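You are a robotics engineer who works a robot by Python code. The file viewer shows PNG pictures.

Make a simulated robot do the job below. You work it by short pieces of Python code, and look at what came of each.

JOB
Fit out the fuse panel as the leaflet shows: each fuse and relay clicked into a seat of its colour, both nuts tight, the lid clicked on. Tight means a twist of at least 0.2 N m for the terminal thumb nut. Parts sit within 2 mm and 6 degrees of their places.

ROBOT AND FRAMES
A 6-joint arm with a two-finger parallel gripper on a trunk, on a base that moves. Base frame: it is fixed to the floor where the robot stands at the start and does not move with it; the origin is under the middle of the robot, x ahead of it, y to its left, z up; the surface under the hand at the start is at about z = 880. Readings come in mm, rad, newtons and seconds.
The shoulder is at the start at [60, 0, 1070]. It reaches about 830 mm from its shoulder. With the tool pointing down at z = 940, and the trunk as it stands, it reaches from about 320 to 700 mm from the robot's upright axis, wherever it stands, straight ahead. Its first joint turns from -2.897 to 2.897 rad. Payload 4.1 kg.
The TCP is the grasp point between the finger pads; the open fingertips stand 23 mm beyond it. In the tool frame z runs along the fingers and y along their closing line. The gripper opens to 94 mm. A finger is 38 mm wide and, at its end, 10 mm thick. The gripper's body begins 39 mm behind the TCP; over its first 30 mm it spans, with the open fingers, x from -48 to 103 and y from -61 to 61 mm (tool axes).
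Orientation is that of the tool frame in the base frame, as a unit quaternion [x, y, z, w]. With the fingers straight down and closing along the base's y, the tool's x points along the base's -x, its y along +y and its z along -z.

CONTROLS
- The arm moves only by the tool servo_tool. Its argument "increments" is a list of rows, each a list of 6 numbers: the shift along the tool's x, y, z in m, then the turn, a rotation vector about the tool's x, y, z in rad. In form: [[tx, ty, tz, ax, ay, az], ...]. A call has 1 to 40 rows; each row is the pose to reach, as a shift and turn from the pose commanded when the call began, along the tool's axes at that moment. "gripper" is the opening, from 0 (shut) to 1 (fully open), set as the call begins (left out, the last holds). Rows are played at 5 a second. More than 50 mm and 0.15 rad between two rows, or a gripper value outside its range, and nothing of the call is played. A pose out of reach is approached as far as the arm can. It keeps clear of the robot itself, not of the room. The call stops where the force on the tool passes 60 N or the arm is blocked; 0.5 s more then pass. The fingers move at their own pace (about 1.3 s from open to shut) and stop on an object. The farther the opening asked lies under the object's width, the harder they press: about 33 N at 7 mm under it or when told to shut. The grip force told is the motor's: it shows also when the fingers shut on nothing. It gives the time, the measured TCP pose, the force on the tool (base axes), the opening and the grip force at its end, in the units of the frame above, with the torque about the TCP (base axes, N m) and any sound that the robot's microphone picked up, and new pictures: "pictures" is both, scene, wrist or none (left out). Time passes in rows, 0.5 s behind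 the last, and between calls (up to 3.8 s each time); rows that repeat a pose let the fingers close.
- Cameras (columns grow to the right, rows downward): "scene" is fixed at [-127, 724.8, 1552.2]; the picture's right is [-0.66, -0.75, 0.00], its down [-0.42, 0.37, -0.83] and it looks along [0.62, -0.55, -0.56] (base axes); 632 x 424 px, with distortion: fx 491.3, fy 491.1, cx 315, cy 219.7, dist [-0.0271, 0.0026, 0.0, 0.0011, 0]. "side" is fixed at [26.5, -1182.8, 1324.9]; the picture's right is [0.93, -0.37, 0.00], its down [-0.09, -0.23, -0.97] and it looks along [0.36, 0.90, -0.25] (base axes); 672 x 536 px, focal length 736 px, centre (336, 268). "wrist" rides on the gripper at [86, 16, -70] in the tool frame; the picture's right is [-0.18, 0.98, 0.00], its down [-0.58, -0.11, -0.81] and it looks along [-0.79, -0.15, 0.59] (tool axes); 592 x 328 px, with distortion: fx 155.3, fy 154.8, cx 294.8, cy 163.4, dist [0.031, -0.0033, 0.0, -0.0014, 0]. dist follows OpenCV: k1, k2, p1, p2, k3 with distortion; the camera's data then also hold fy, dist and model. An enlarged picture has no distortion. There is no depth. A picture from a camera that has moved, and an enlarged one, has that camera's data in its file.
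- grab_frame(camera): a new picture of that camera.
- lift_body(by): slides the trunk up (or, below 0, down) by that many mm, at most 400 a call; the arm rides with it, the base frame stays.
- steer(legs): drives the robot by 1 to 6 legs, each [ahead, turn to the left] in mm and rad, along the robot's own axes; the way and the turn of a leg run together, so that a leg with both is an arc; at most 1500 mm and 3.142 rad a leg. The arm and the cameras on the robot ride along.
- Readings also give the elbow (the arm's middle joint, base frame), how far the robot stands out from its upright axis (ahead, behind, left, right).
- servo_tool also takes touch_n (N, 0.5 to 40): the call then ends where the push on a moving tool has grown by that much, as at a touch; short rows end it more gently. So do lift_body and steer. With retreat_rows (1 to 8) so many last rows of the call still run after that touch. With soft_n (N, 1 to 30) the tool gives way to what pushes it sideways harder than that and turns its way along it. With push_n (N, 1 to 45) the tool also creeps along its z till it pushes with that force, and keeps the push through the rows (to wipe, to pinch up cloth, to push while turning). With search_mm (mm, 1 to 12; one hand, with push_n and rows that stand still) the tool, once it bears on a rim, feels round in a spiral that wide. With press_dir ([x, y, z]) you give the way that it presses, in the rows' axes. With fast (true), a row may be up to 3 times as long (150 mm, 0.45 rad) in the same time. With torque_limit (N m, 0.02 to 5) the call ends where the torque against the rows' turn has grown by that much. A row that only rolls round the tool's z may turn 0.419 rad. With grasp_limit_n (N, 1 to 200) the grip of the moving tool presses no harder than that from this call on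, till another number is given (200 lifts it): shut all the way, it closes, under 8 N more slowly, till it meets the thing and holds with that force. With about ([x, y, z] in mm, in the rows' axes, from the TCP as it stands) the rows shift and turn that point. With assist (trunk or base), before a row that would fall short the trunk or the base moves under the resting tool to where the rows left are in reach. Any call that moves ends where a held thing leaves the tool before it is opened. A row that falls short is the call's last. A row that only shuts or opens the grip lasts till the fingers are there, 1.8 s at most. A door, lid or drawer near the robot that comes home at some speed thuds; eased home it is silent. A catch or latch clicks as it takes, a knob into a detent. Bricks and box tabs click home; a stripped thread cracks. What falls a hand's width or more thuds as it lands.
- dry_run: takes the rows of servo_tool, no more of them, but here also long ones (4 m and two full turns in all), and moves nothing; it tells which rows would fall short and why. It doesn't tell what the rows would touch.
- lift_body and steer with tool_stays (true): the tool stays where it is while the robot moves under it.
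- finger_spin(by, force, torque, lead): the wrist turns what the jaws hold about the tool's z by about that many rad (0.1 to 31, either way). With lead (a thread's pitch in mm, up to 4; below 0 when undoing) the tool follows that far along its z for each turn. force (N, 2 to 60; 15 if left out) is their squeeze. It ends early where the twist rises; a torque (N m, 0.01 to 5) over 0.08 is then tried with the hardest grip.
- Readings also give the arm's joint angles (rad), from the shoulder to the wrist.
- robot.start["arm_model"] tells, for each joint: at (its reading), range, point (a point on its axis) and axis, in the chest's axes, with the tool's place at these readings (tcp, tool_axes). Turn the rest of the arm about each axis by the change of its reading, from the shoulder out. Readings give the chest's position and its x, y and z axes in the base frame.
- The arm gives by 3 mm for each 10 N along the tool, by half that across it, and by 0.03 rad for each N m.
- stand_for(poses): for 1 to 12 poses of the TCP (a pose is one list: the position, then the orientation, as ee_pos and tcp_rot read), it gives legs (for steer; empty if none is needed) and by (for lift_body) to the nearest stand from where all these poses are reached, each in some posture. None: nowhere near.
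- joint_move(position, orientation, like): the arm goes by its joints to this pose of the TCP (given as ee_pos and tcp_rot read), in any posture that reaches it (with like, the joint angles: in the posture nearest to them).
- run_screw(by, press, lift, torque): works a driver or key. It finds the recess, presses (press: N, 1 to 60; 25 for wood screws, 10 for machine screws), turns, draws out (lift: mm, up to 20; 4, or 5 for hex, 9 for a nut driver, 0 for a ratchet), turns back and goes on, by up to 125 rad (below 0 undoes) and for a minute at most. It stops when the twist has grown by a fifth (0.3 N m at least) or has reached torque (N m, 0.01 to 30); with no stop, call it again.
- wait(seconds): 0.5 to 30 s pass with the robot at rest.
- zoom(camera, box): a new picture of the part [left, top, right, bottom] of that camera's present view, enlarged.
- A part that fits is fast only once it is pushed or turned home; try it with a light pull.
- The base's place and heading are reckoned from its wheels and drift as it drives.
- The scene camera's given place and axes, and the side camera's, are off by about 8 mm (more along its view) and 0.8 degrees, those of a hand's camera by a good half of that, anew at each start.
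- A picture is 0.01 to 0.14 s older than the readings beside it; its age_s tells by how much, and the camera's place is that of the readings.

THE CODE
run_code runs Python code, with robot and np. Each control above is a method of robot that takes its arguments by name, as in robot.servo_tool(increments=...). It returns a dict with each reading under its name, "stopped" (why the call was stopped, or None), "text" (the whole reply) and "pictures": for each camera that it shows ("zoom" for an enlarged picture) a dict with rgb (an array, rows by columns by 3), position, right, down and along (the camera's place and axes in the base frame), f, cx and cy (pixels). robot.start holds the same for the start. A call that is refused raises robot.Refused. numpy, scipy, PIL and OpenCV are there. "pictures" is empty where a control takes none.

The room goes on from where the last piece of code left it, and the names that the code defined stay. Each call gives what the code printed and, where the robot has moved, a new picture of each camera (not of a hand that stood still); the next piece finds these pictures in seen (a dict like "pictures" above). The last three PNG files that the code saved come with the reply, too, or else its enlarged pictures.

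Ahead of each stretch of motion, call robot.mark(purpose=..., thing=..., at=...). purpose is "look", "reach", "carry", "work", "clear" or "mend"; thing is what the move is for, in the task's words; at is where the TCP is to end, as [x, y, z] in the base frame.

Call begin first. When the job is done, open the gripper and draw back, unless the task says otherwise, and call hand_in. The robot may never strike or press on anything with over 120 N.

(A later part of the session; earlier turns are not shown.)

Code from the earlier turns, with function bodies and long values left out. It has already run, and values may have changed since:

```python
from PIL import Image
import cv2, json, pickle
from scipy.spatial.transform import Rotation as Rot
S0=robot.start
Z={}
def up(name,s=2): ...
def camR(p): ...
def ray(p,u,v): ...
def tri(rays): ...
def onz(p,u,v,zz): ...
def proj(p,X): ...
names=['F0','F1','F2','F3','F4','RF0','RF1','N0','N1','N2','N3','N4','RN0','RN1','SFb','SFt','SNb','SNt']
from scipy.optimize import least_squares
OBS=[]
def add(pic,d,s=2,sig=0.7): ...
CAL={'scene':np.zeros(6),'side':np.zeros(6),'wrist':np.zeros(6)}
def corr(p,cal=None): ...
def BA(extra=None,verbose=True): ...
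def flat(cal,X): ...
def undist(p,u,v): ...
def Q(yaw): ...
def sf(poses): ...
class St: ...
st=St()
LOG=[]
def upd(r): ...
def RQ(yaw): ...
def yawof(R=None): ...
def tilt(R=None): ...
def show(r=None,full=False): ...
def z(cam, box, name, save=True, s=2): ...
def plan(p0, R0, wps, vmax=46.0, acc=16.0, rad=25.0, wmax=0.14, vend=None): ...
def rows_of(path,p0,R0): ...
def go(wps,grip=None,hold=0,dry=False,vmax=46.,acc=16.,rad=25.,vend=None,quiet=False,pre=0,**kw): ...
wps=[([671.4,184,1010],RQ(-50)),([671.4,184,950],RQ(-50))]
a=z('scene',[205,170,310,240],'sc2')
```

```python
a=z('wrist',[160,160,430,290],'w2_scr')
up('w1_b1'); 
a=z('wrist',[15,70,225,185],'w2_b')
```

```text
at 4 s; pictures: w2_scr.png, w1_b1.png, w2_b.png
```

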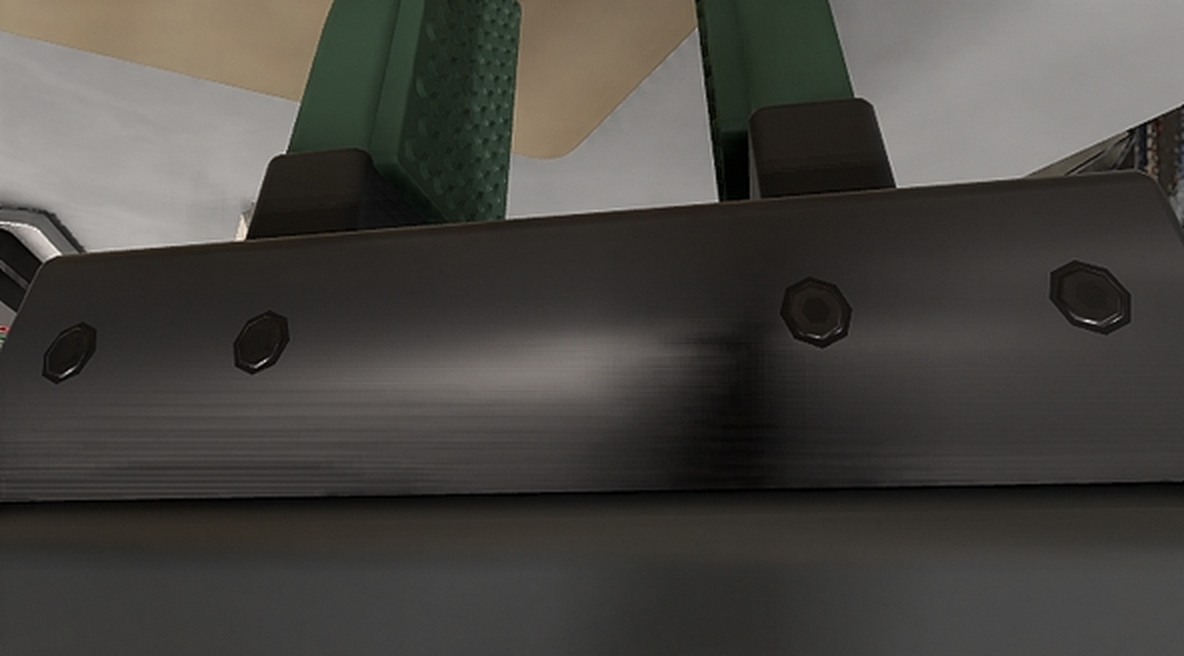

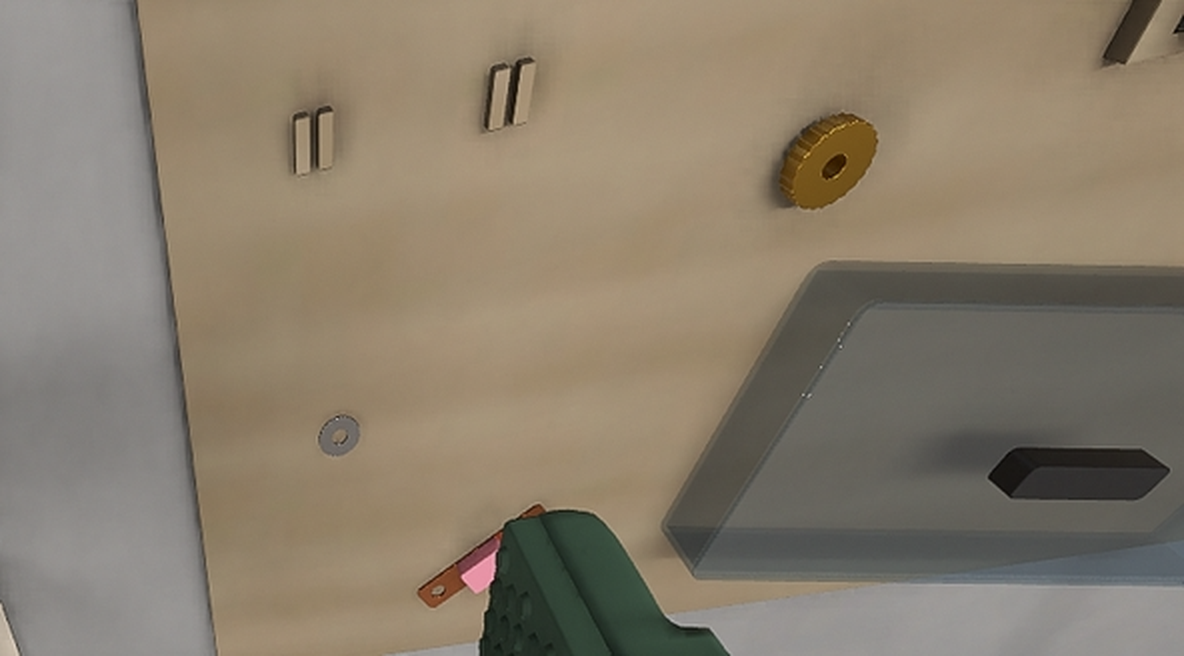

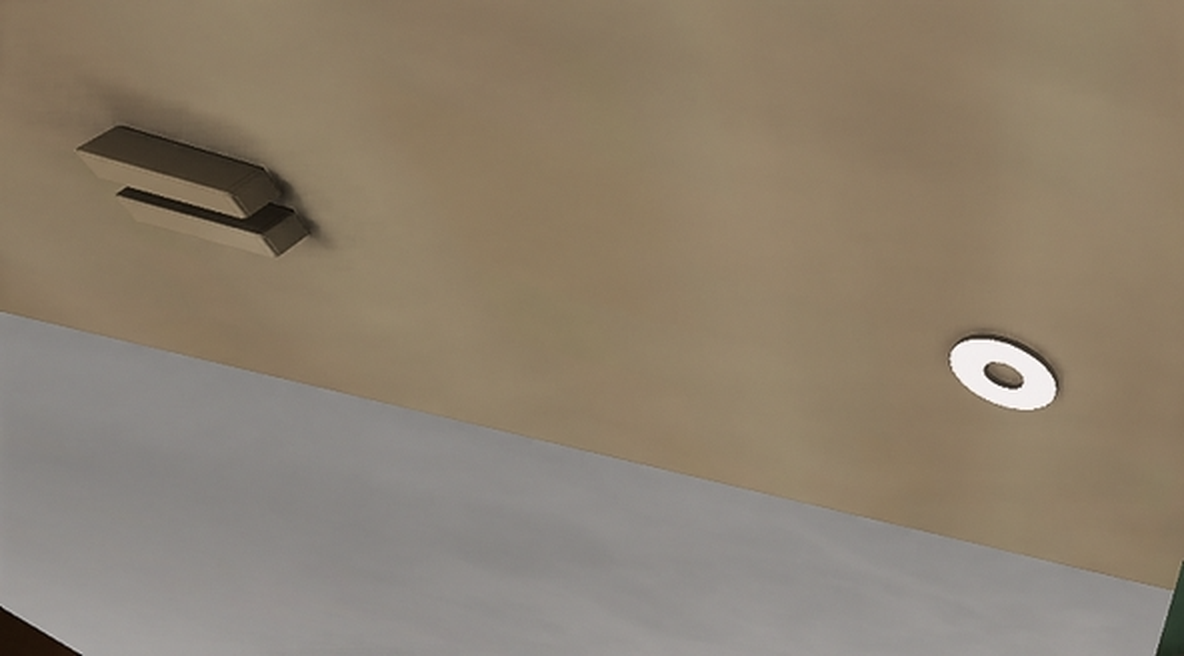

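```python
up('w1_panel')
```

```text
at 4 s; pictures: w1_panel.png
```

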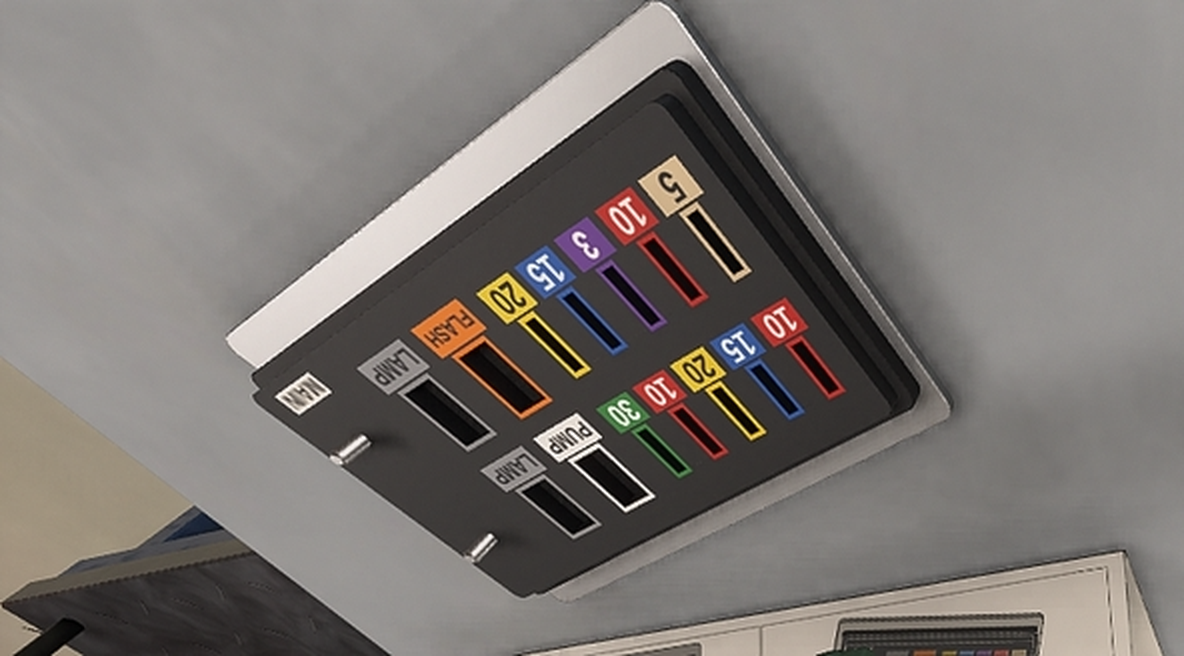

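```python
def orth(R):
    U,_,Vt=np.linalg.svd(R); return U@Vt
Rn=orth(np.array([[-0.1837,0.983,0.0009],[-0.5811,-0.1078,-0.8066],[-0.7928,-0.1487,0.591]]).T+np.array([[-0.1848,0.9828,-0.0009],[-0.5821,-0.1102,-0.8057],[-0.7918,-0.1483,0.5924]]).T+np.array([[-0.1846,0.9828,0.0013],[-0.5808,-0.108,-0.8068],[-0.7928,-0.1497,0.5908]]).T)
Cn=np.array([86.4,16.2,-70.0])
for k in Z: Z[k].setdefault('pose',1); Z[k].setdefault('w',94.3)
def toolof(p):
    Rt=orth(camR(p))@Rn.T; return np.array(p['position'],float)-Rt@Cn, Rt
POSE={}
def regposes():
    for k,p in Z.items():
        if p['cam']=='wrist' and p['pose'] not in POSE: POSE[p['pose']]=(*toolof(p),p['epoch'])
regposes(); print({k:(v[0].round(1),v[2]) for k,v in POSE.items()})
add('w1_panel',dict(zip(names[:14],[(815,368),(773,390),(735,411),(698,431),(662,450),(611,478),(557,506),(716,242),(672,270),(631,295),(592,320),(554,344),(503,376),(446,412)])))
add('w1_b1',dict(nutA=(834,166),wA=(339,436),bl1=(510,96),bl2=(314,143),h2=(438,591),handle=(1088,482)),sig=0.8)
add('w2_b',dict(wA=(1003,375)))
add('w2_strip',dict(h1=(558,171),h2=(634,527),pink=(600.7,427.2)))
add('sd2',dict(h1=(551,821),h2=(812,860),pink=(682,787),wA=(467,1008)))
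add('sc2',dict(h1=(645,732),pink=(674,615),wA=(1217,674)))
TOBS=[]
def addt(pic,d,s=2,sig=0.8):
    for n,(u,v) in d.items(): TOBS.append((pic,n,u/s,v/s,sig))
addt('w2_scr',dict(s0=(69,352),s1=(261,342),s2=(816,312),s3=(1090,297)))
addt('sc_grip',dict(s3=(598,416),s2=(661,394),s1=(809,343),s0=(868,322),FL=(822,653)))
addt('sd_grip',dict(s3=(510,487),s2=(542,492),s1=(622,508),s0=(657,514),led=(794,341)))
addt('sc2',dict(s2=(481,265),s1=(713,282),s0=(809,289),led=(874,108),FR=(548,568)))
addt('sd2',dict(led=(505,138)))
addt('w2_strip',dict(FL=(364,414),FR=(742,351)),sig=1.2)
addt('w0_b1',dict(FR=(443,516)),sig=1.2); addt('w1_b1',dict(FR=(505,523)),sig=1.2); addt('w0_panel2',dict(FL=(724,597)),sig=1.2)
TP=np.array([24.,21,40,-49, 0,-45,-75, 19,0.5,23]); TP0=TP.copy(); TPs=np.array([10,10,10,10,10,10,10,1.0,1.0,0.7])
def tpoint(n,w,tp):
    if n[0]=='s': return np.array([tp[0],[-tp[2],-tp[1],tp[1],tp[2]][int(n[1])],tp[3]])
    if n=='led': return tp[4:7]
    return np.array([tp[7],(w/2+tp[8])*(1 if n=='FR' else -1),tp[9]])
EP={0:np.zeros(3),1:np.zeros(3)}; DP={}; REF=1
def epT(e,ep=None):
    x=(ep or EP)[e]; R=Rot.from_euler('z',x[2]).as_matrix(); c=np.array([100.,0,0]); return R, c-R@c+np.array([x[0],x[1],0])
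def toolpose(pose,ep=None,dp=None):
    pt,Rt,e=POSE[pose]; d=(dp if dp is not None else DP).get(pose,np.zeros(6))
    pt=pt+d[:3]; Rt=Rot.from_rotvec(d[3:]).as_matrix()@Rt; R,t=epT(e,ep); return R@pt+t,R@Rt
def corr(p,cal=None,ep=None,dp=None):
    c=(cal or CAL)[p['cam']]
    if p['cam']=='wrist':
        if p['pose'] not in POSE: regposes()
        pt,Rt=toolpose(p['pose'],ep,dp); R=Rt@Rn; pos=pt+Rt@Cn
    else: R=orth(camR(p)); pos=np.array(p['position'],float)
    pos=pos+R@c[:3]; R2=R@Rot.from_rotvec(c[3:]).as_matrix()
    q=dict(p); q['position']=pos; q['right'],q['down'],q['along']=R2.T; return q
from scipy.sparse import lil_matrix
def BA(extra=None,verbose=True):
    global TP
    regposes()
    pts=sorted({o[1] for o in OBS if len({(Z[oo[0]]['cam'],Z[oo[0]]['pose'] if Z[oo[0]]['cam']=='wrist' else 0) for oo in OBS if oo[1]==o[1]})>1})
    idx={n:i for i,n in enumerate(pts)}
    X0=np.array([tri([ray(corr(Z[o[0]]),o[2],o[3]) for o in OBS if o[1]==n])[0] for n in pts])
    cams=['scene','side','wrist']
    sig={'scene':np.array([5,5,8,.009,.009,.009]),'side':np.array([5,5,8,.009,.009,.009]),'wrist':np.array([2.7,2.7,4,.005,.005,.005])}
    pics=sorted({o[0] for o in OBS}|{o[0] for o in TOBS})
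    G={k:[o for o in OBS if o[0]==k and o[1] in idx] for k in pics}; GT={k:[o for o in TOBS if o[0]==k] for k in pics}
    poses=sorted({Z[k]['pose'] for k in pics if Z[k]['cam']=='wrist' or GT[k]}); eps=[e for e in EP if e!=REF]
    def unpack(x):
        cal={c:x[6*i:6*i+6] for i,c in enumerate(cams)}; i=18
        tp=x[i:i+10]; i+=10
        ep={REF:np.zeros(3)}
        for e in eps: ep[e]=x[i:i+3]; i+=3
        dp={}
        for q in poses: dp[q]=x[i:i+6]; i+=6
        return cal,tp,ep,dp,x[i:].reshape(-1,3)
    def res(x,det=False):
        cal,tp,ep,dp,X=unpack(x)
        r=[cal[c]/sig[c] for c in cams]+[(tp-TP0)/TPs]+[ep[e]/EPS[e] for e in eps]+[d/np.array([.3,.3,.3,.0008,.0008,.0008]) for d in dp.values()]
        for k in pics:
            q=corr(Z[k],cal,ep,dp); g=G[k]+GT[k]
            if not g: continue
            XX=[X[idx[o[1]]] for o in G[k]]
            if GT[k]:
                pt,Rt=toolpose(Z[k]['pose'],ep,dp); XX+=[pt+Rt@tpoint(o[1],Z[k]['w'],tp) for o in GT[k]]
            e=(proj(q,np.array(XX))-np.array([[o[2],o[3]] for o in g]))/np.array([[o[4]] for o in g]); r.append(e.ravel())
            if det:
                for o,ee in zip(g,e):
                    if np.abs(ee).max()>2: print('  out',k,o[1],ee.round(1))
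        if extra: r.append(extra(cal,{n:X[i] for n,i in idx.items()}))
        return np.concatenate(r)
    x0=np.concatenate([CAL[c] for c in cams]+[TP]+[EP[e] for e in eps]+[DP.get(q,np.zeros(6)) for q in poses]+[X0.ravel()])
    s=least_squares(res,x0,loss='soft_l1',x_scale='jac',max_nfev=25)
    cal,TP,ep,dp,X=unpack(s.x); CAL.update(cal); EP.update(ep); DP.update(dp)
    if verbose:
        res(s.x,True); print('rms',np.sqrt(np.mean(s.fun**2)),CAL,'\nTP',TP.round(2),'EP',EP); print({k:np.concatenate([v[:3],v[3:]*1000]).round(1).tolist() for k,v in DP.items()})
        C=np.linalg.inv(s.jac.T@s.jac); print('sd wrist',np.sqrt(np.diag(C))[12:18])
    return {n:X[i] for n,i in idx.items()}
EPS={0:np.array([2,2,0.004]),1:np.array([2,2,0.004])}
P=BA(flat)
for n in ['h1','h2','pink','wA','wB','nutA','SFb','SNb','SFt','F0','N0','f0','f9']: print(n,P[n].round(2))
```

```text
{1: (array([ 429. ,    3.3, 1205. ]), 0), 2: (array([ 476.1,   22.1, 1204.5]), 1), 3: (array([669.7, 186.2, 950.1]), 1)}
  out sc_grip FL [-3.9  1.1]
rms 0.4753711257648963 {'scene': array([ 2.0994,  0.4171,  5.5801, -0.0044,  0.0019, -0.0004]), 'side': array([ 3.4727, -1.3814, -0.4252, -0.0052, -0.0058, -0.0045]), 'wrist': array([ 0.4508, -2.2271, 10.8226,  0.0031, -0.0034,  0.0021])} 
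TP [ 26.57  21.58  39.34 -47.09   6.64 -48.42 -73.9   18.93   0.64  23.77] EP {0: array([-0.2871, -0.5293, -0.0004]), 1: array([0., 0., 0.])}
{1: [-0.0, -0.0, -0.2, -0.3, 0.1, 0.0], 2: [-0.1, 0.1, 0.3, 0.0, 0.2, -0.1], 3: [0.1, -0.1, -0.0, -0.2, -0.1, 0.1]}
sd wrist [0.2161 1.0377 1.0625 0.0014 0.0014 0.0011]
h1 [657.66 200.71 889.75]
h2 [690.48 161.66 889.74]
pink [674.02 180.96 899.79]
wA [599.3  104.7  889.38]
wB [522.04 478.41 889.45]
nutA [522.05 265.58 901.95]
SFb [ 570.11 -360.27  911.19]
SNb [ 520.88 -372.72  911.07]
SFt [ 569.88 -360.5   928.24]
F0 [ 522.45 -164.82  911.16]
N0 [ 477.64 -175.76  911.15]
f0 [406.29 554.52 907.72]
f9 [417.77 285.35 907.68]
at 4 s; pictures: none, as the robot has not moved
```

```python
def here():
    # best estimate of the tool pose in the model frame, from the hand camera's own data
    k=len(LOG)
    if k not in POSE:
        p=robot.grab_frame(camera='wrist')['pictures']['wrist']; POSE[k]=(*toolof(p),st.epoch)
    p,R=toolpose(k); return p,Rot.from_matrix(R)
def tocmd(p,R):
    # local target in the model frame -> commanded pose
    hp,hR=here(); E,_=epT(st.epoch); E=Rot.from_matrix(E)
    return st.cp+E.inv().apply(np.array(p,float)-hp), E.inv()*R*hR.inv()*E*st.cR
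c=(P['h1']+P['h2'])/2
tp,tR=tocmd([c[0],c[1],915.0],RQ(-49.95))
r=go([(np.array([tp[0],tp[1],tp[2]+16]),tR),(tp,tR)],acc=10,rad=8)
print(here()[0],yawof(here()[1]),tilt(here()[1]))
a=z('wrist',[215,62,375,150],'w3_strip')
a=z('side',[325,235,437,324],'sd3')
```

```text
t 5.1 p [674.9, 178.6, 914.3] yaw -49.90 tilt [-0.01  0.26] F [0.0, 0.3, -0.1] T [0.01, 0.02, -0.02] w 32.1 gf 0.0 stop None {"joints allow a turn about the tool's z of": [1.745, -4.189]}
   meas-cmd [-0.76 -0.41 -0.63] [0.23 0.27 0.13]
[675.3121 179.5601 914.5376] -49.810614866679664 [0.1084 0.2588]
at 5 s; pictures: scene, wrist, side, w3_strip.png, sd3.png
```

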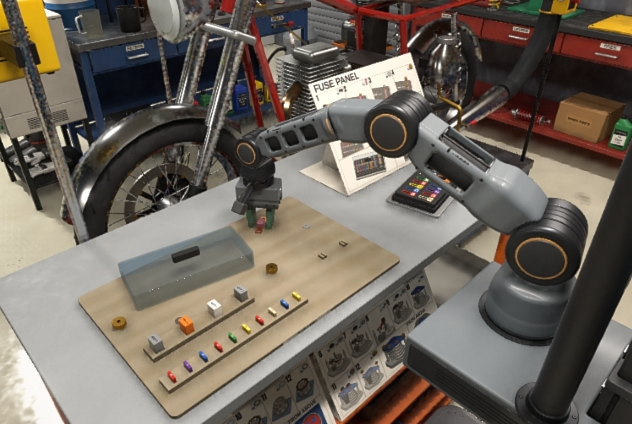

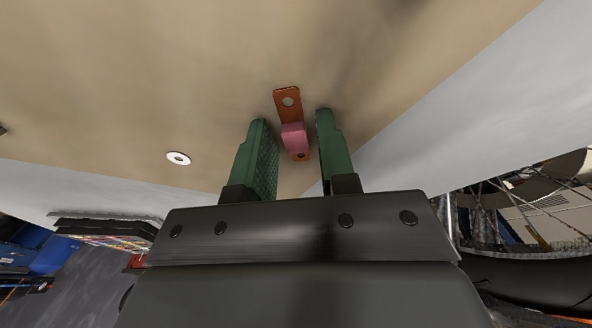

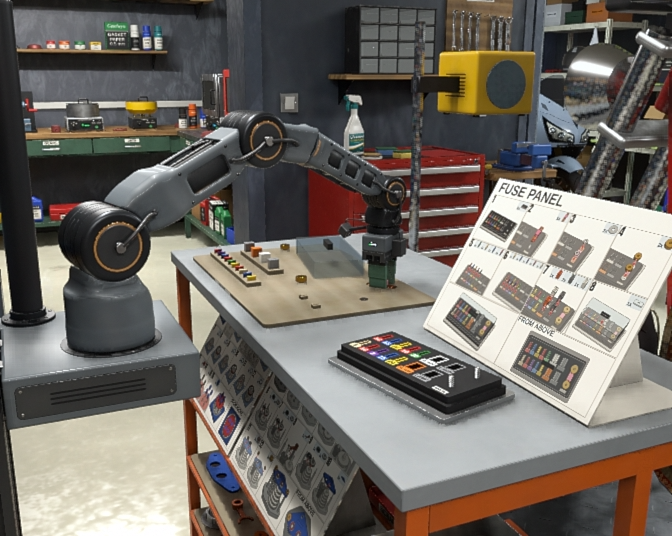

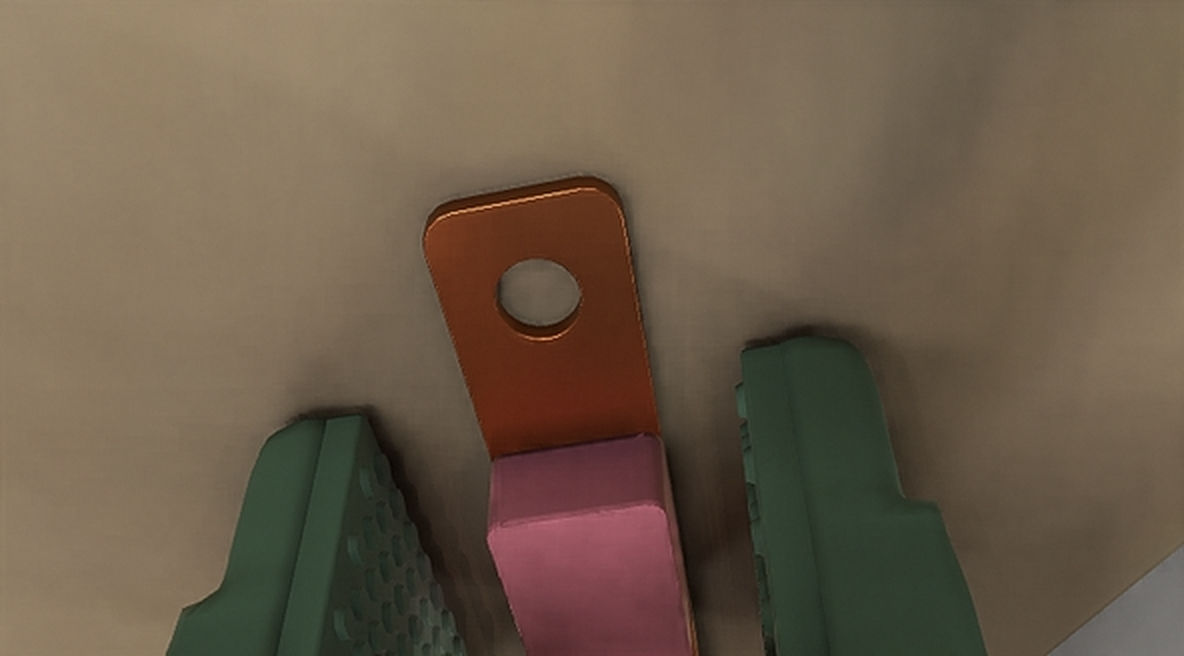

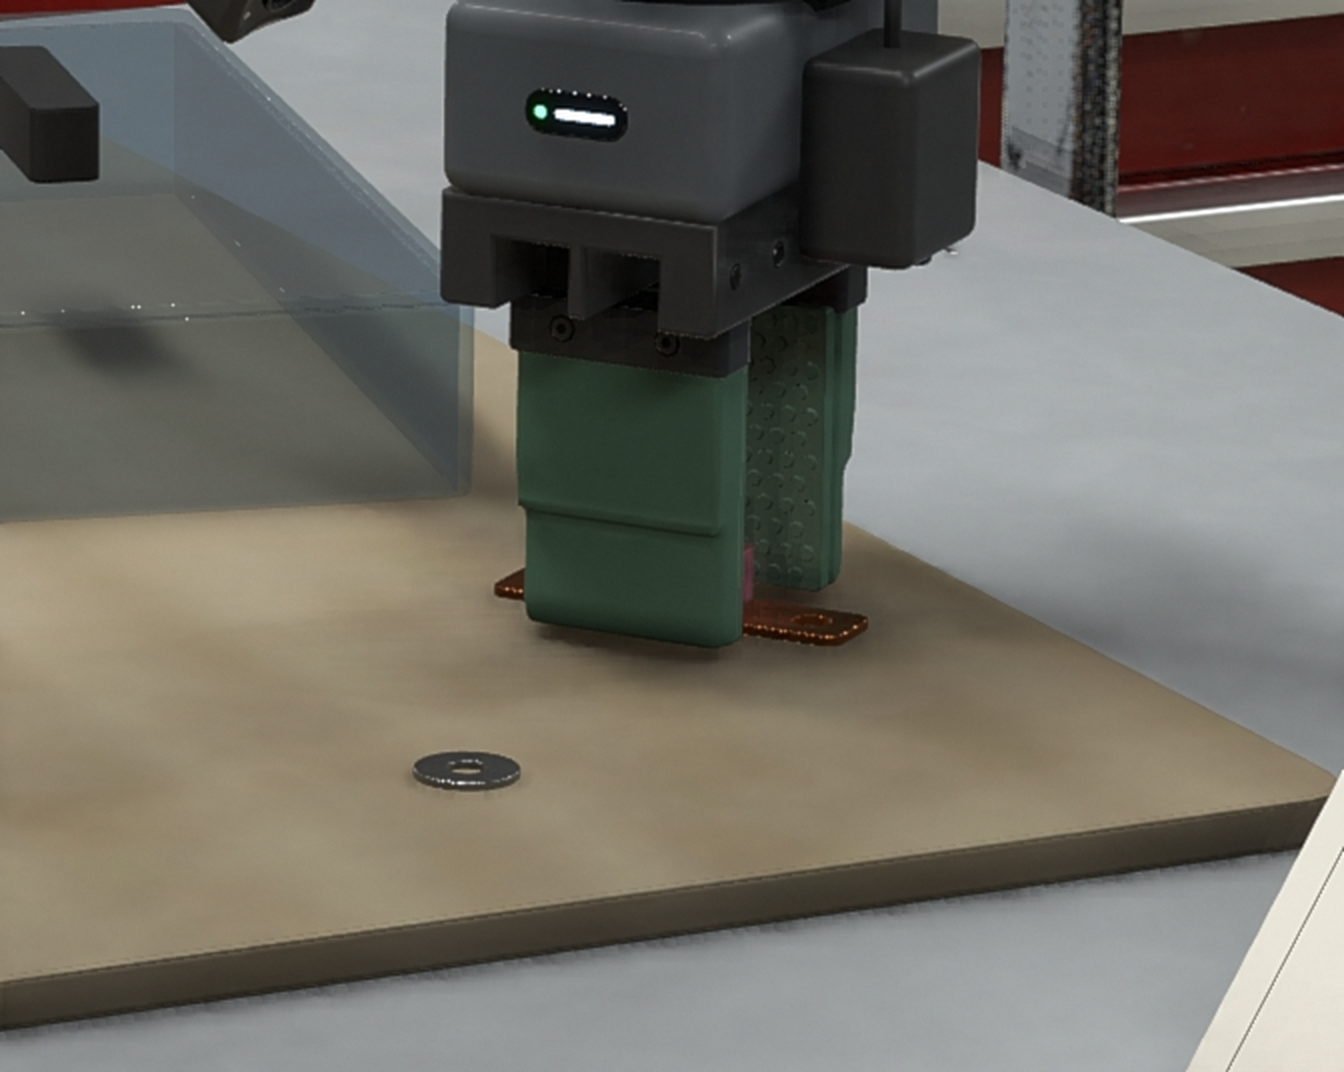

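```python
a=z('wrist',[150,120,330,190],'w3_b',save=False)
add('w3_strip',dict(h1=(539,299))); addt('sd3',dict(led=(540,111)))
robot.mark(purpose='carry',thing='main strip fuse',at=[545,-366,938])
cS=(P['SFb']+P['SNb'])/2; yawP=np.degrees(np.arctan2(*(P['SFb']-P['SNb'])[[1,0]])); print(cS,yawP)
r=go([(st.cp,st.cR)],grip=0,hold=2)
a=z('wrist',[215,62,375,170],'w4_strip')
if 10<st.w<20:
    wps=[(st.cp+[0,0,62],st.cR),([575,-10,985],RQ(-18)),([cS[0],cS[1],985],RQ(yawP)),([cS[0],cS[1],963],RQ(yawP))]
    r=go(wps,rad=30,vend=9)
    print(here()[0],yawof(here()[1]),tilt(here()[1]))
    a=z('wrist',[215,62,375,170],'w5_strip')
    a=z('side',[400,320,512,409],'sd5')
```

```text
[ 545.4923 -366.4917  911.1278] 14.194066984665366
t 6.5 p [674.7, 178.8, 914.3] yaw -49.70 tilt [ 0.46 -0.09] F [-0.2, -0.3, 0.0] T [0.01, 0.02, -0.01] w 15.7 gf 32.9 stop None {'mean force': [0.08, -0.05, 0.06], "joints allow a turn about the tool's z of": [1.745, -4.189]}
   meas-cmd [-0.96 -0.21 -0.63] [-0.12 -0.2   0.33]
t 9.0 p [569.3, -82.8, 985.7] yaw -11.25 tilt [0.14 0.22] F [0.0, -0.1, -0.9] T [0.06, -0.02, 0.01] w 0.0 gf 25.9 stop stopped in row 11: the held thing left the tool; the commanded pose is now the measured one {"joints allow a turn about the tool's z of": [2.967, -2.967], 'stopped in row 11': 'the held thing left the tool; the commanded pose is now the measured one'}
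   meas-cmd [0. 0. 0.] [0. 0. 0.]
[568.6858 -82.3639 986.5035] -11.37594433038598 [0.2282 0.2125]
at 9 s; pictures: scene, wrist, side, w4_strip.png, w5_strip.png, sd5.png
```

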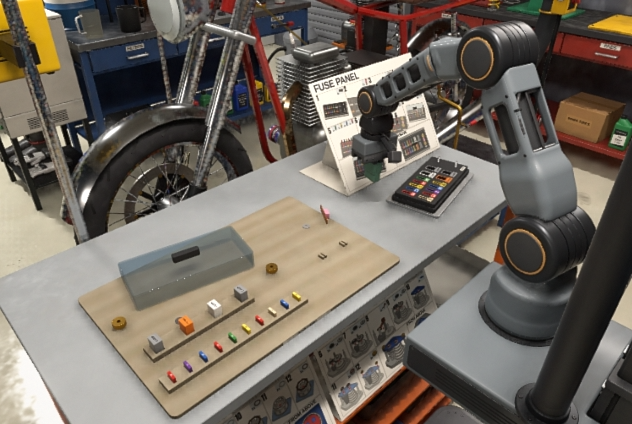

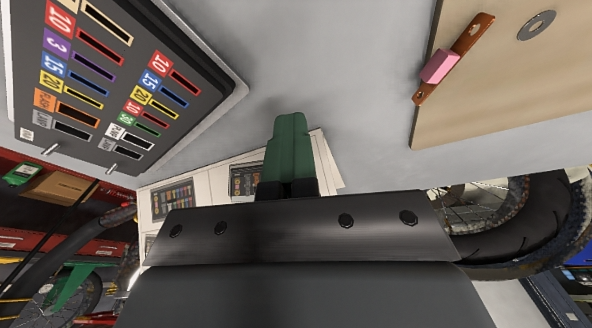

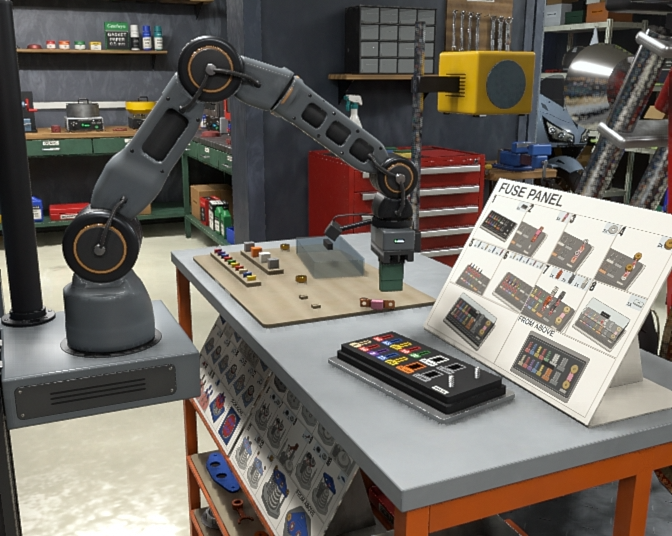

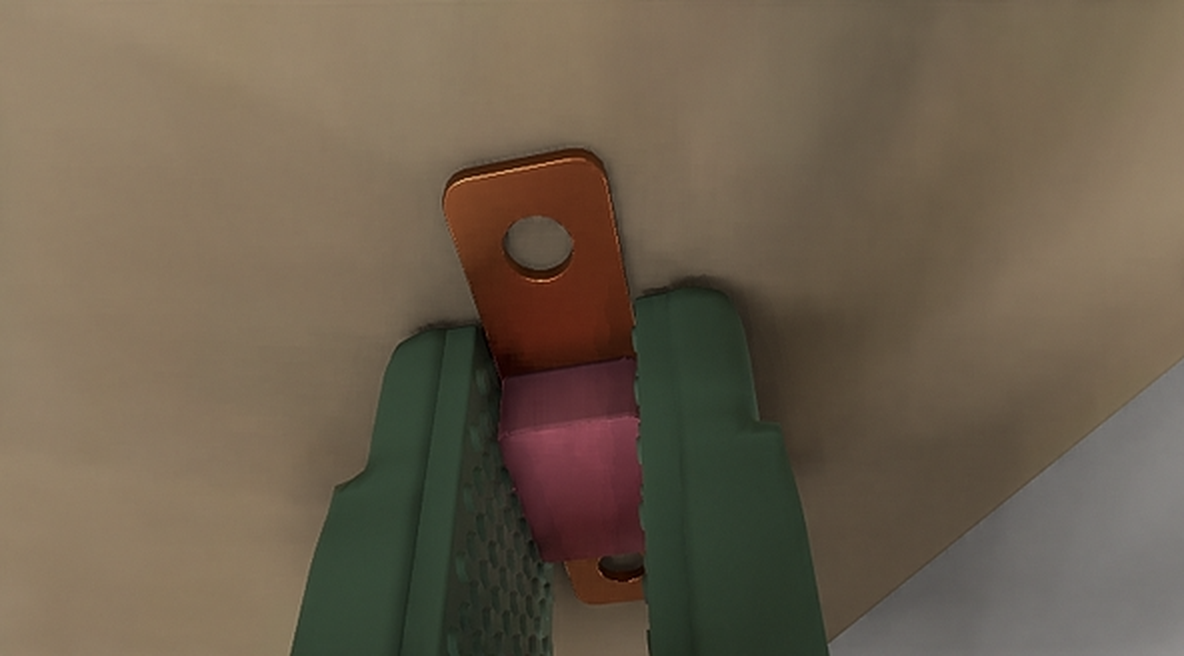

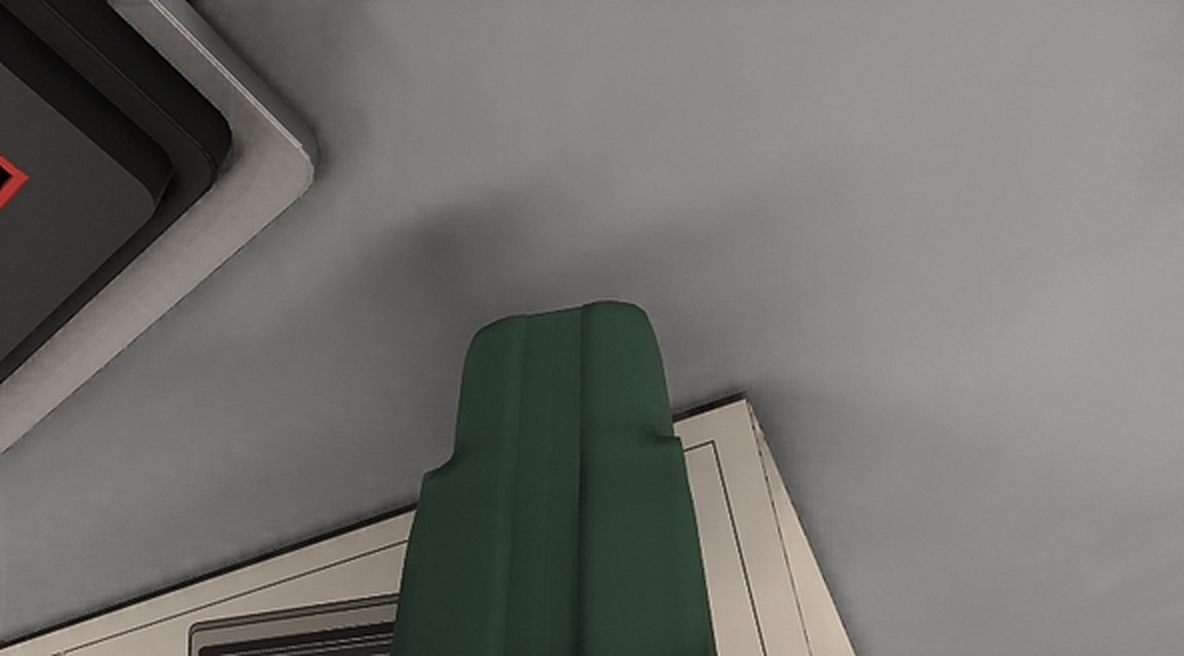

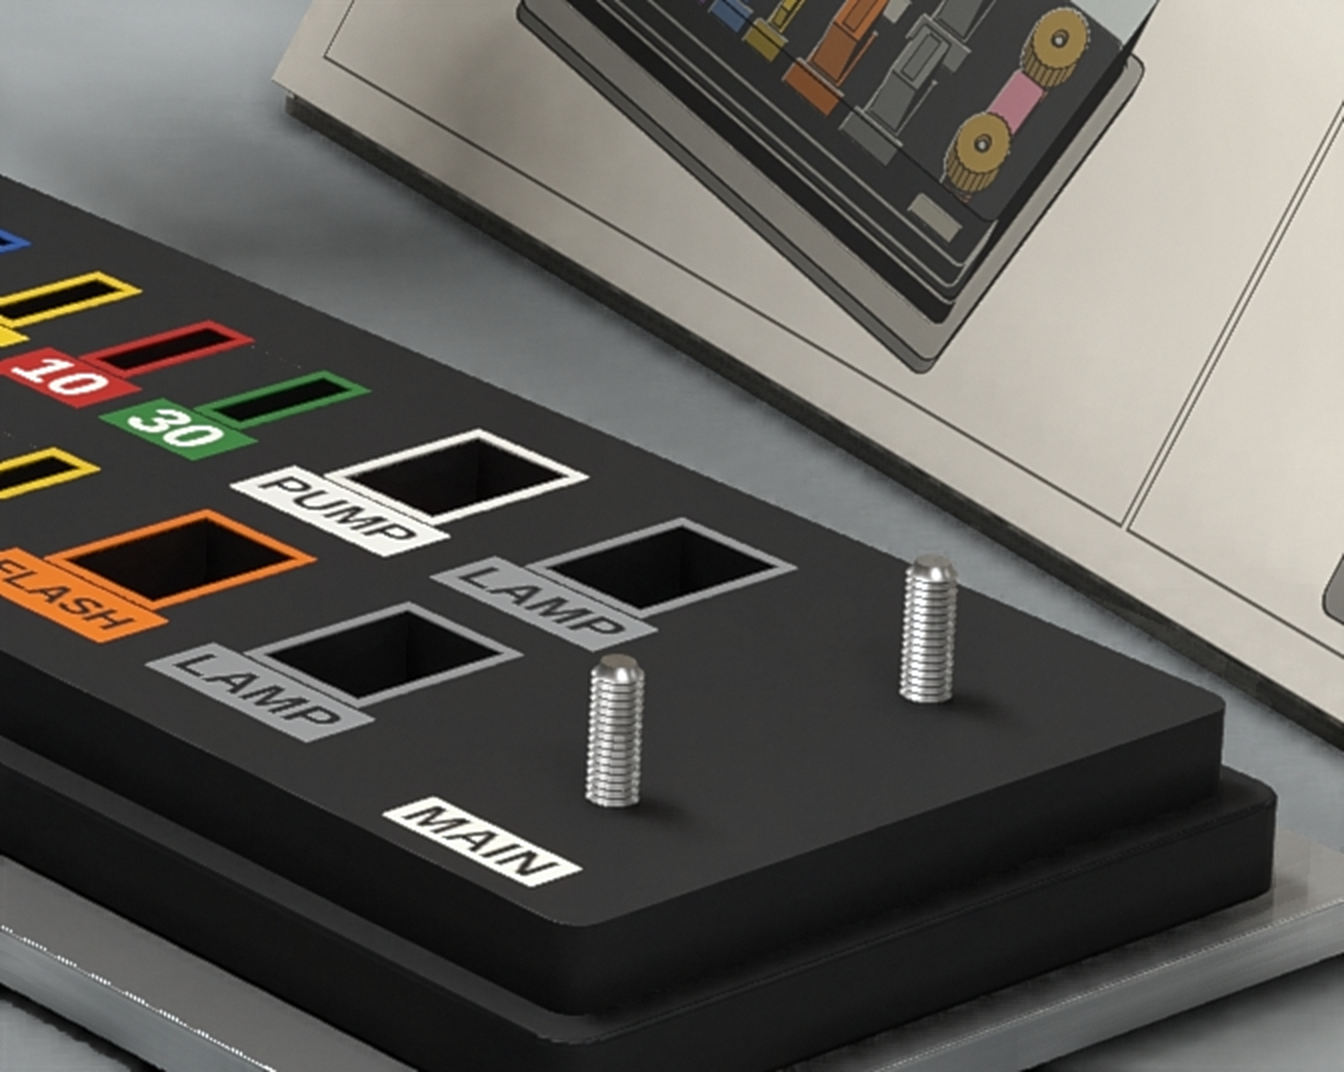

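```python
print(LOG[-1]['text'])
a=z('wrist',[390,0,592,112],'w5_b')
a=z('side',[325,262,437,351],'sd5b')
a=z('scene',[270,180,375,250],'sc5')
a=z('wrist',[0,0,260,144],'w5_p1',save=False)
a=z('wrist',[0,50,240,183],'w5_p2',save=False)
```

```text
time_s: 9.0
ee_pos: [569.3, -82.8, 985.7]
tcp_rot: [0.098, 0.995, 0.002, 0.001]
wrist_force: [0.0, -0.1, -0.9]
torque: [0.06, -0.02, 0.01]
grip_width: 0.0
gripper_force: 25.9
joint angles: [0.227, 0.475, 0.0, 1.723, 0.002, 0.941, 0.012]
elbow: [277.3, -27.3, 1333.3]
joints allow a turn about the tool's z of: [2.967, -2.967]
trunk travel left (down, up): [-500.0, 90.0]
robot x, y, heading: [49.9, 5.0, 0.044]
stands out: [568.0, 255.0, 274.0, 268.0]
chest position: [48.4, -0.0, 1068.9]
chest axes: [[0.999, 0.0436, 0.0001], [-0.0436, 0.999, 0.0014], [0.0, -0.0014, 1.0]]
stopped in row 11: the held thing left the tool; the commanded pose is now the measured one
at 9 s; pictures: w5_b.png, sd5b.png, sc5.png
```

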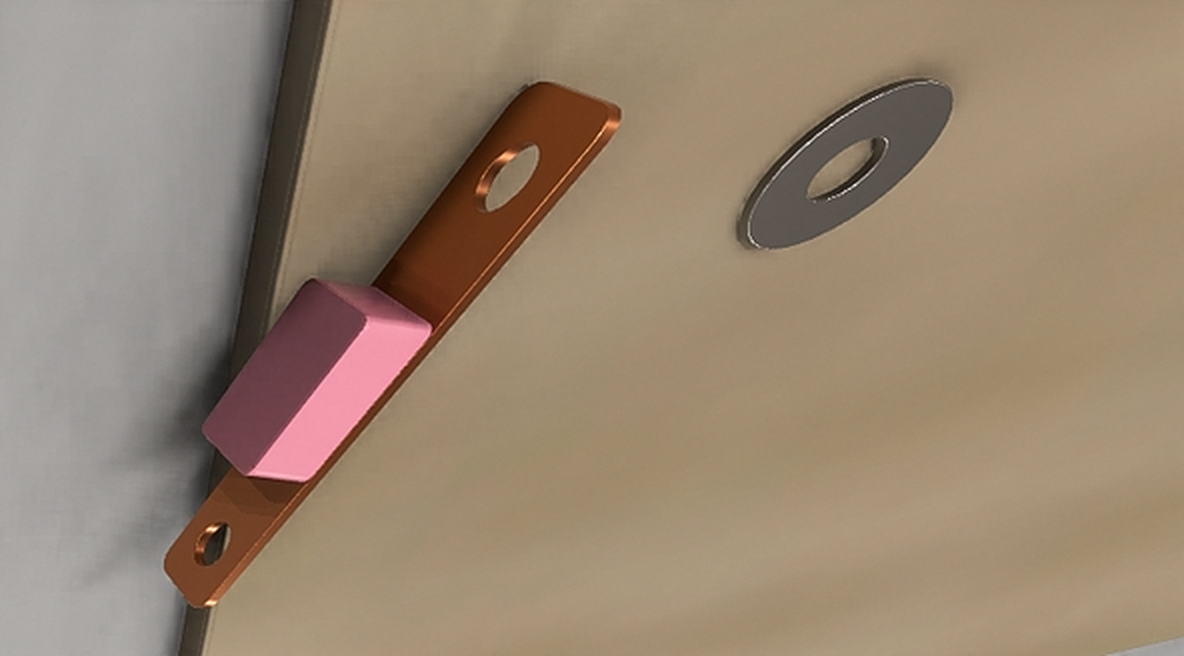

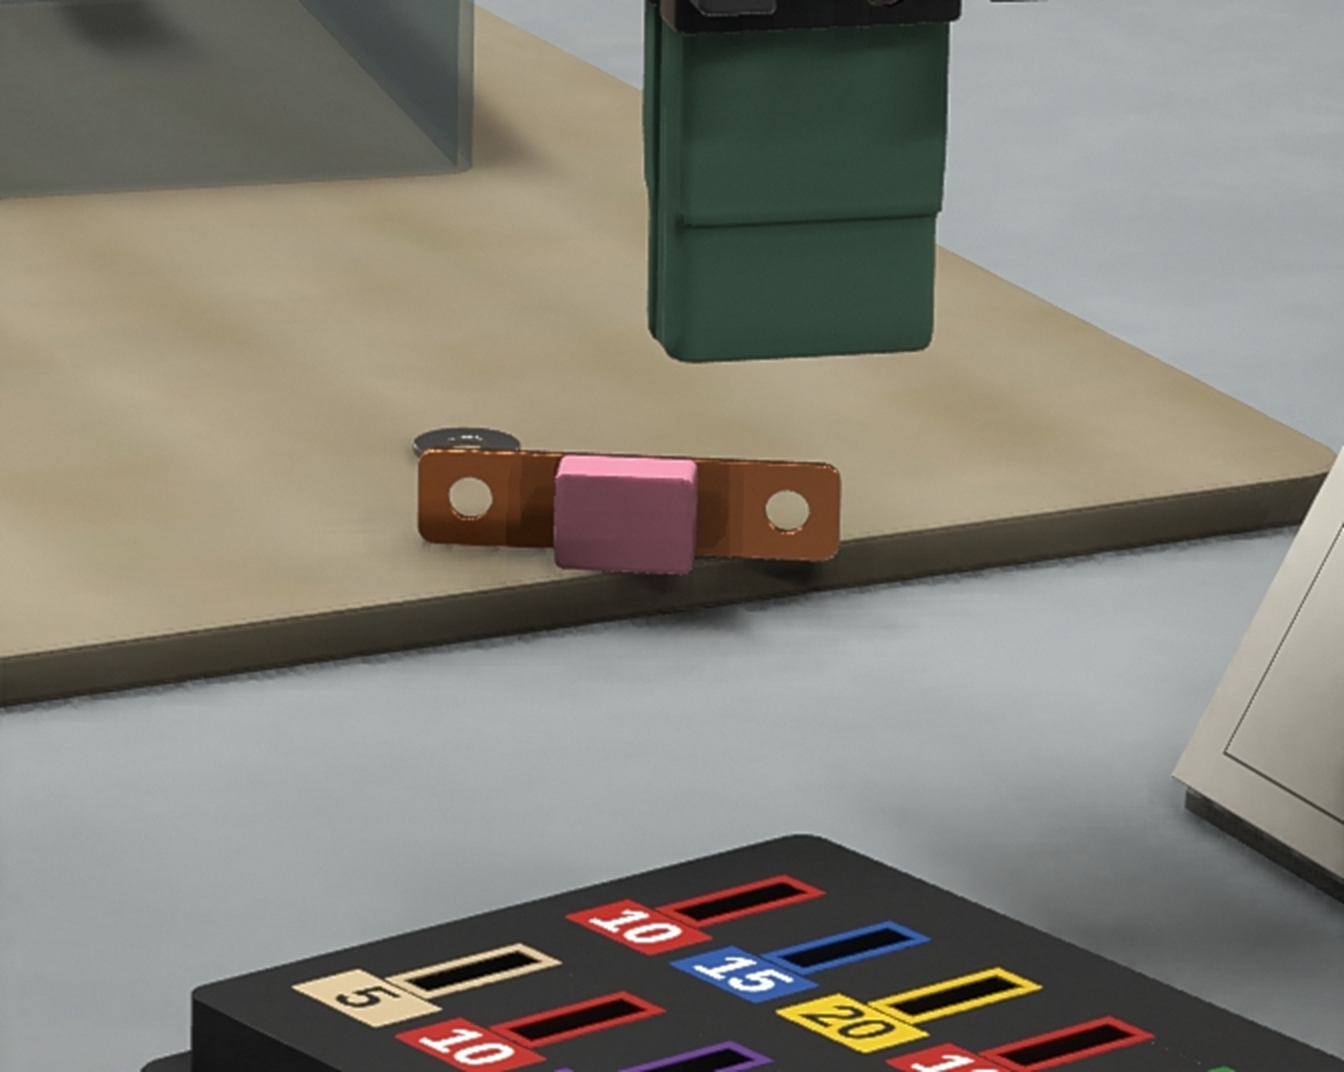

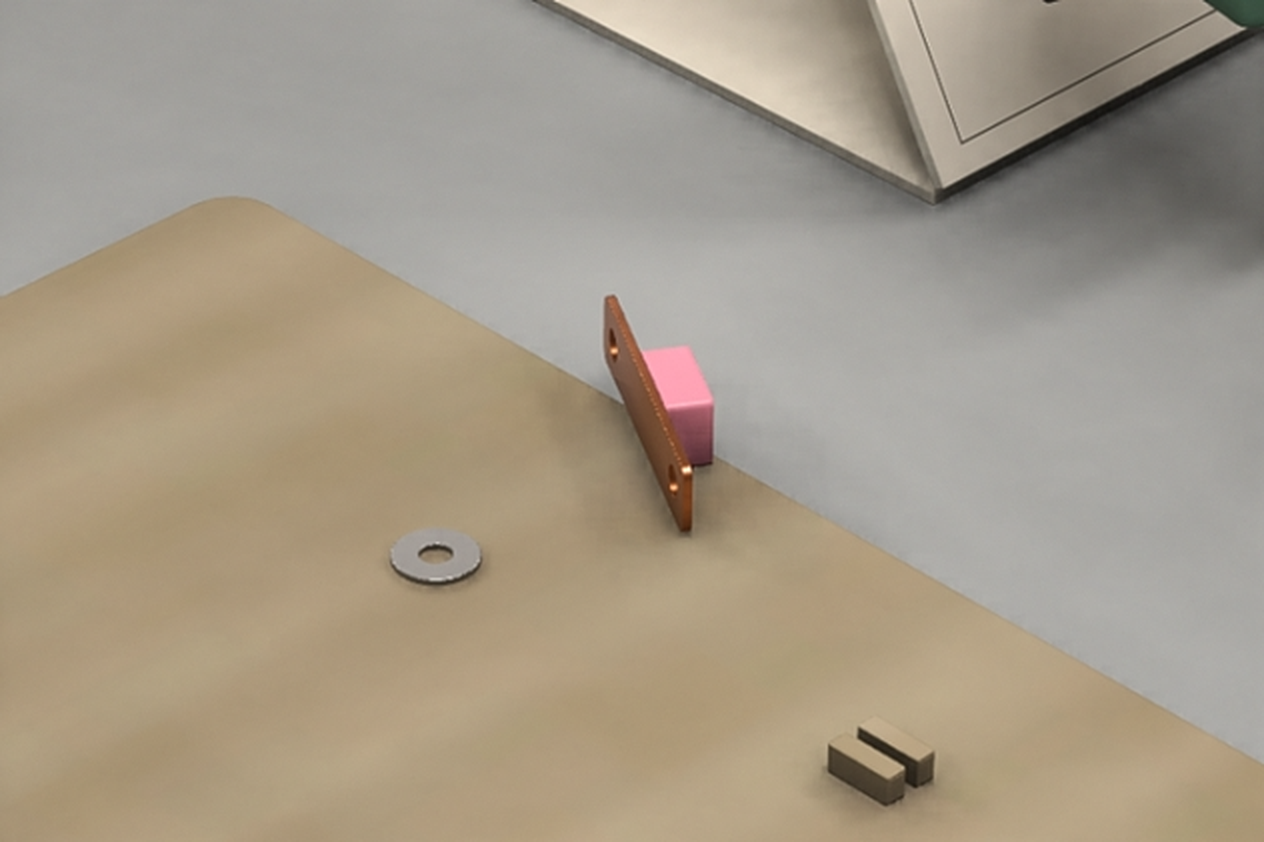

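```python
regposes()
add('w5_b',dict(wA=(847,169)),sig=1.0)
ha=tri([ray(corr(Z['w5_b']),507/2,177/2),ray(corr(Z['sd5b']),470/2,497/2),ray(corr(Z['sc5']),675/2,479/2)])
hb=tri([ray(corr(Z['w5_b']),211/2,543/2),ray(corr(Z['sd5b']),787/2,511/2),ray(corr(Z['sc5']),615/2,346/2)])
print(ha,hb,np.linalg.norm(ha[0]-hb[0]))
print('wA',onz(corr(Z['w5_b']),847/2,169/2,P['wA'][2]),P['wA'])
# panel frame: origin between F2 and N2, a along rows' across (v), b along the long axis
def frame2(o,yaw):
    R=Rot.from_euler('z',yaw,degrees=True).as_matrix(); return lambda X: np.array(X,float)@R.T+o
def rect(p,o,yaw,xr,yr,s=6,zz=0):
    f=frame2(np.array(o,float),yaw)
    xs=np.arange(xr[0],xr[1],1/s)+.5/s; ys=np.arange(yr[0],yr[1],1/s)+.5/s
    # picture: right = -y, up = +x
    Yg,Xg=np.meshgrid(ys[::-1],xs[::-1]); W=f(np.stack([Xg,Yg,0*Xg+zz],-1))
    uv=proj(p,W).astype(np.float32)-0.5
    return cv2.remap(p['rgb'],uv[...,0],uv[...,1],cv2.INTER_CUBIC)
o=(P['F2']+P['N2'])/2
uu=P['RF1']+P['RN1']-P['F0']-P['N0']; yawP=np.degrees(np.arctan2(uu[1],uu[0]))+90; print(o,yawP)
Ri=Rot.from_euler('z',-yawP,degrees=True)
for n in names: print(n,Ri.apply(P[n]-o).round(2))
im=np.vstack([rect(corr(Z[k]),o,yawP,(-60,60),(-185,70),5) for k in ['w5_p1','w5_p2']]); Image.fromarray(im).save('rect.png')
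```

```text
(array([580.2048,  58.6759, 895.9792]), [np.float64(0.2512481232821939), np.float64(0.611103650469767), np.float64(0.43243426668257384)]) (array([624.9531,  34.0929, 895.5428]), [np.float64(0.5193685439930403), np.float64(0.5611434701867625), np.float64(0.268029917081171)]) 51.05804425965602
wA [600.6252 105.7717 889.3795] [599.2974 104.6972 889.3795]
[ 511.0424 -212.9447  911.1437] 14.346993259665041
F0 [22.98 43.8   0.02]
F1 [22.8  21.65  0.  ]
F2 [22.98  0.01  0.01]
F3 [ 23.09 -22.01   0.  ]
F4 [ 23.32 -44.    -0.03]
RF0 [ 22.94 -76.32   0.01]
RF1 [  22.77 -112.37    0.03]
N0 [-23.14  44.3    0.  ]
N1 [-23.09  22.16   0.01]
N2 [-22.98  -0.01  -0.01]
N3 [-22.92 -22.02  -0.02]
N4 [-22.81 -44.25  -0.01]
RN0 [-23.08 -76.25  -0.02]
RN1 [ -22.94 -112.55    0.02]
SFb [  20.72 -157.36    0.04]
SFt [  20.44 -157.53   17.09]
SNb [ -30.06 -157.23   -0.07]
SNt [ -30.43 -157.58   17.18]
at 9 s; pictures: rect.png
```

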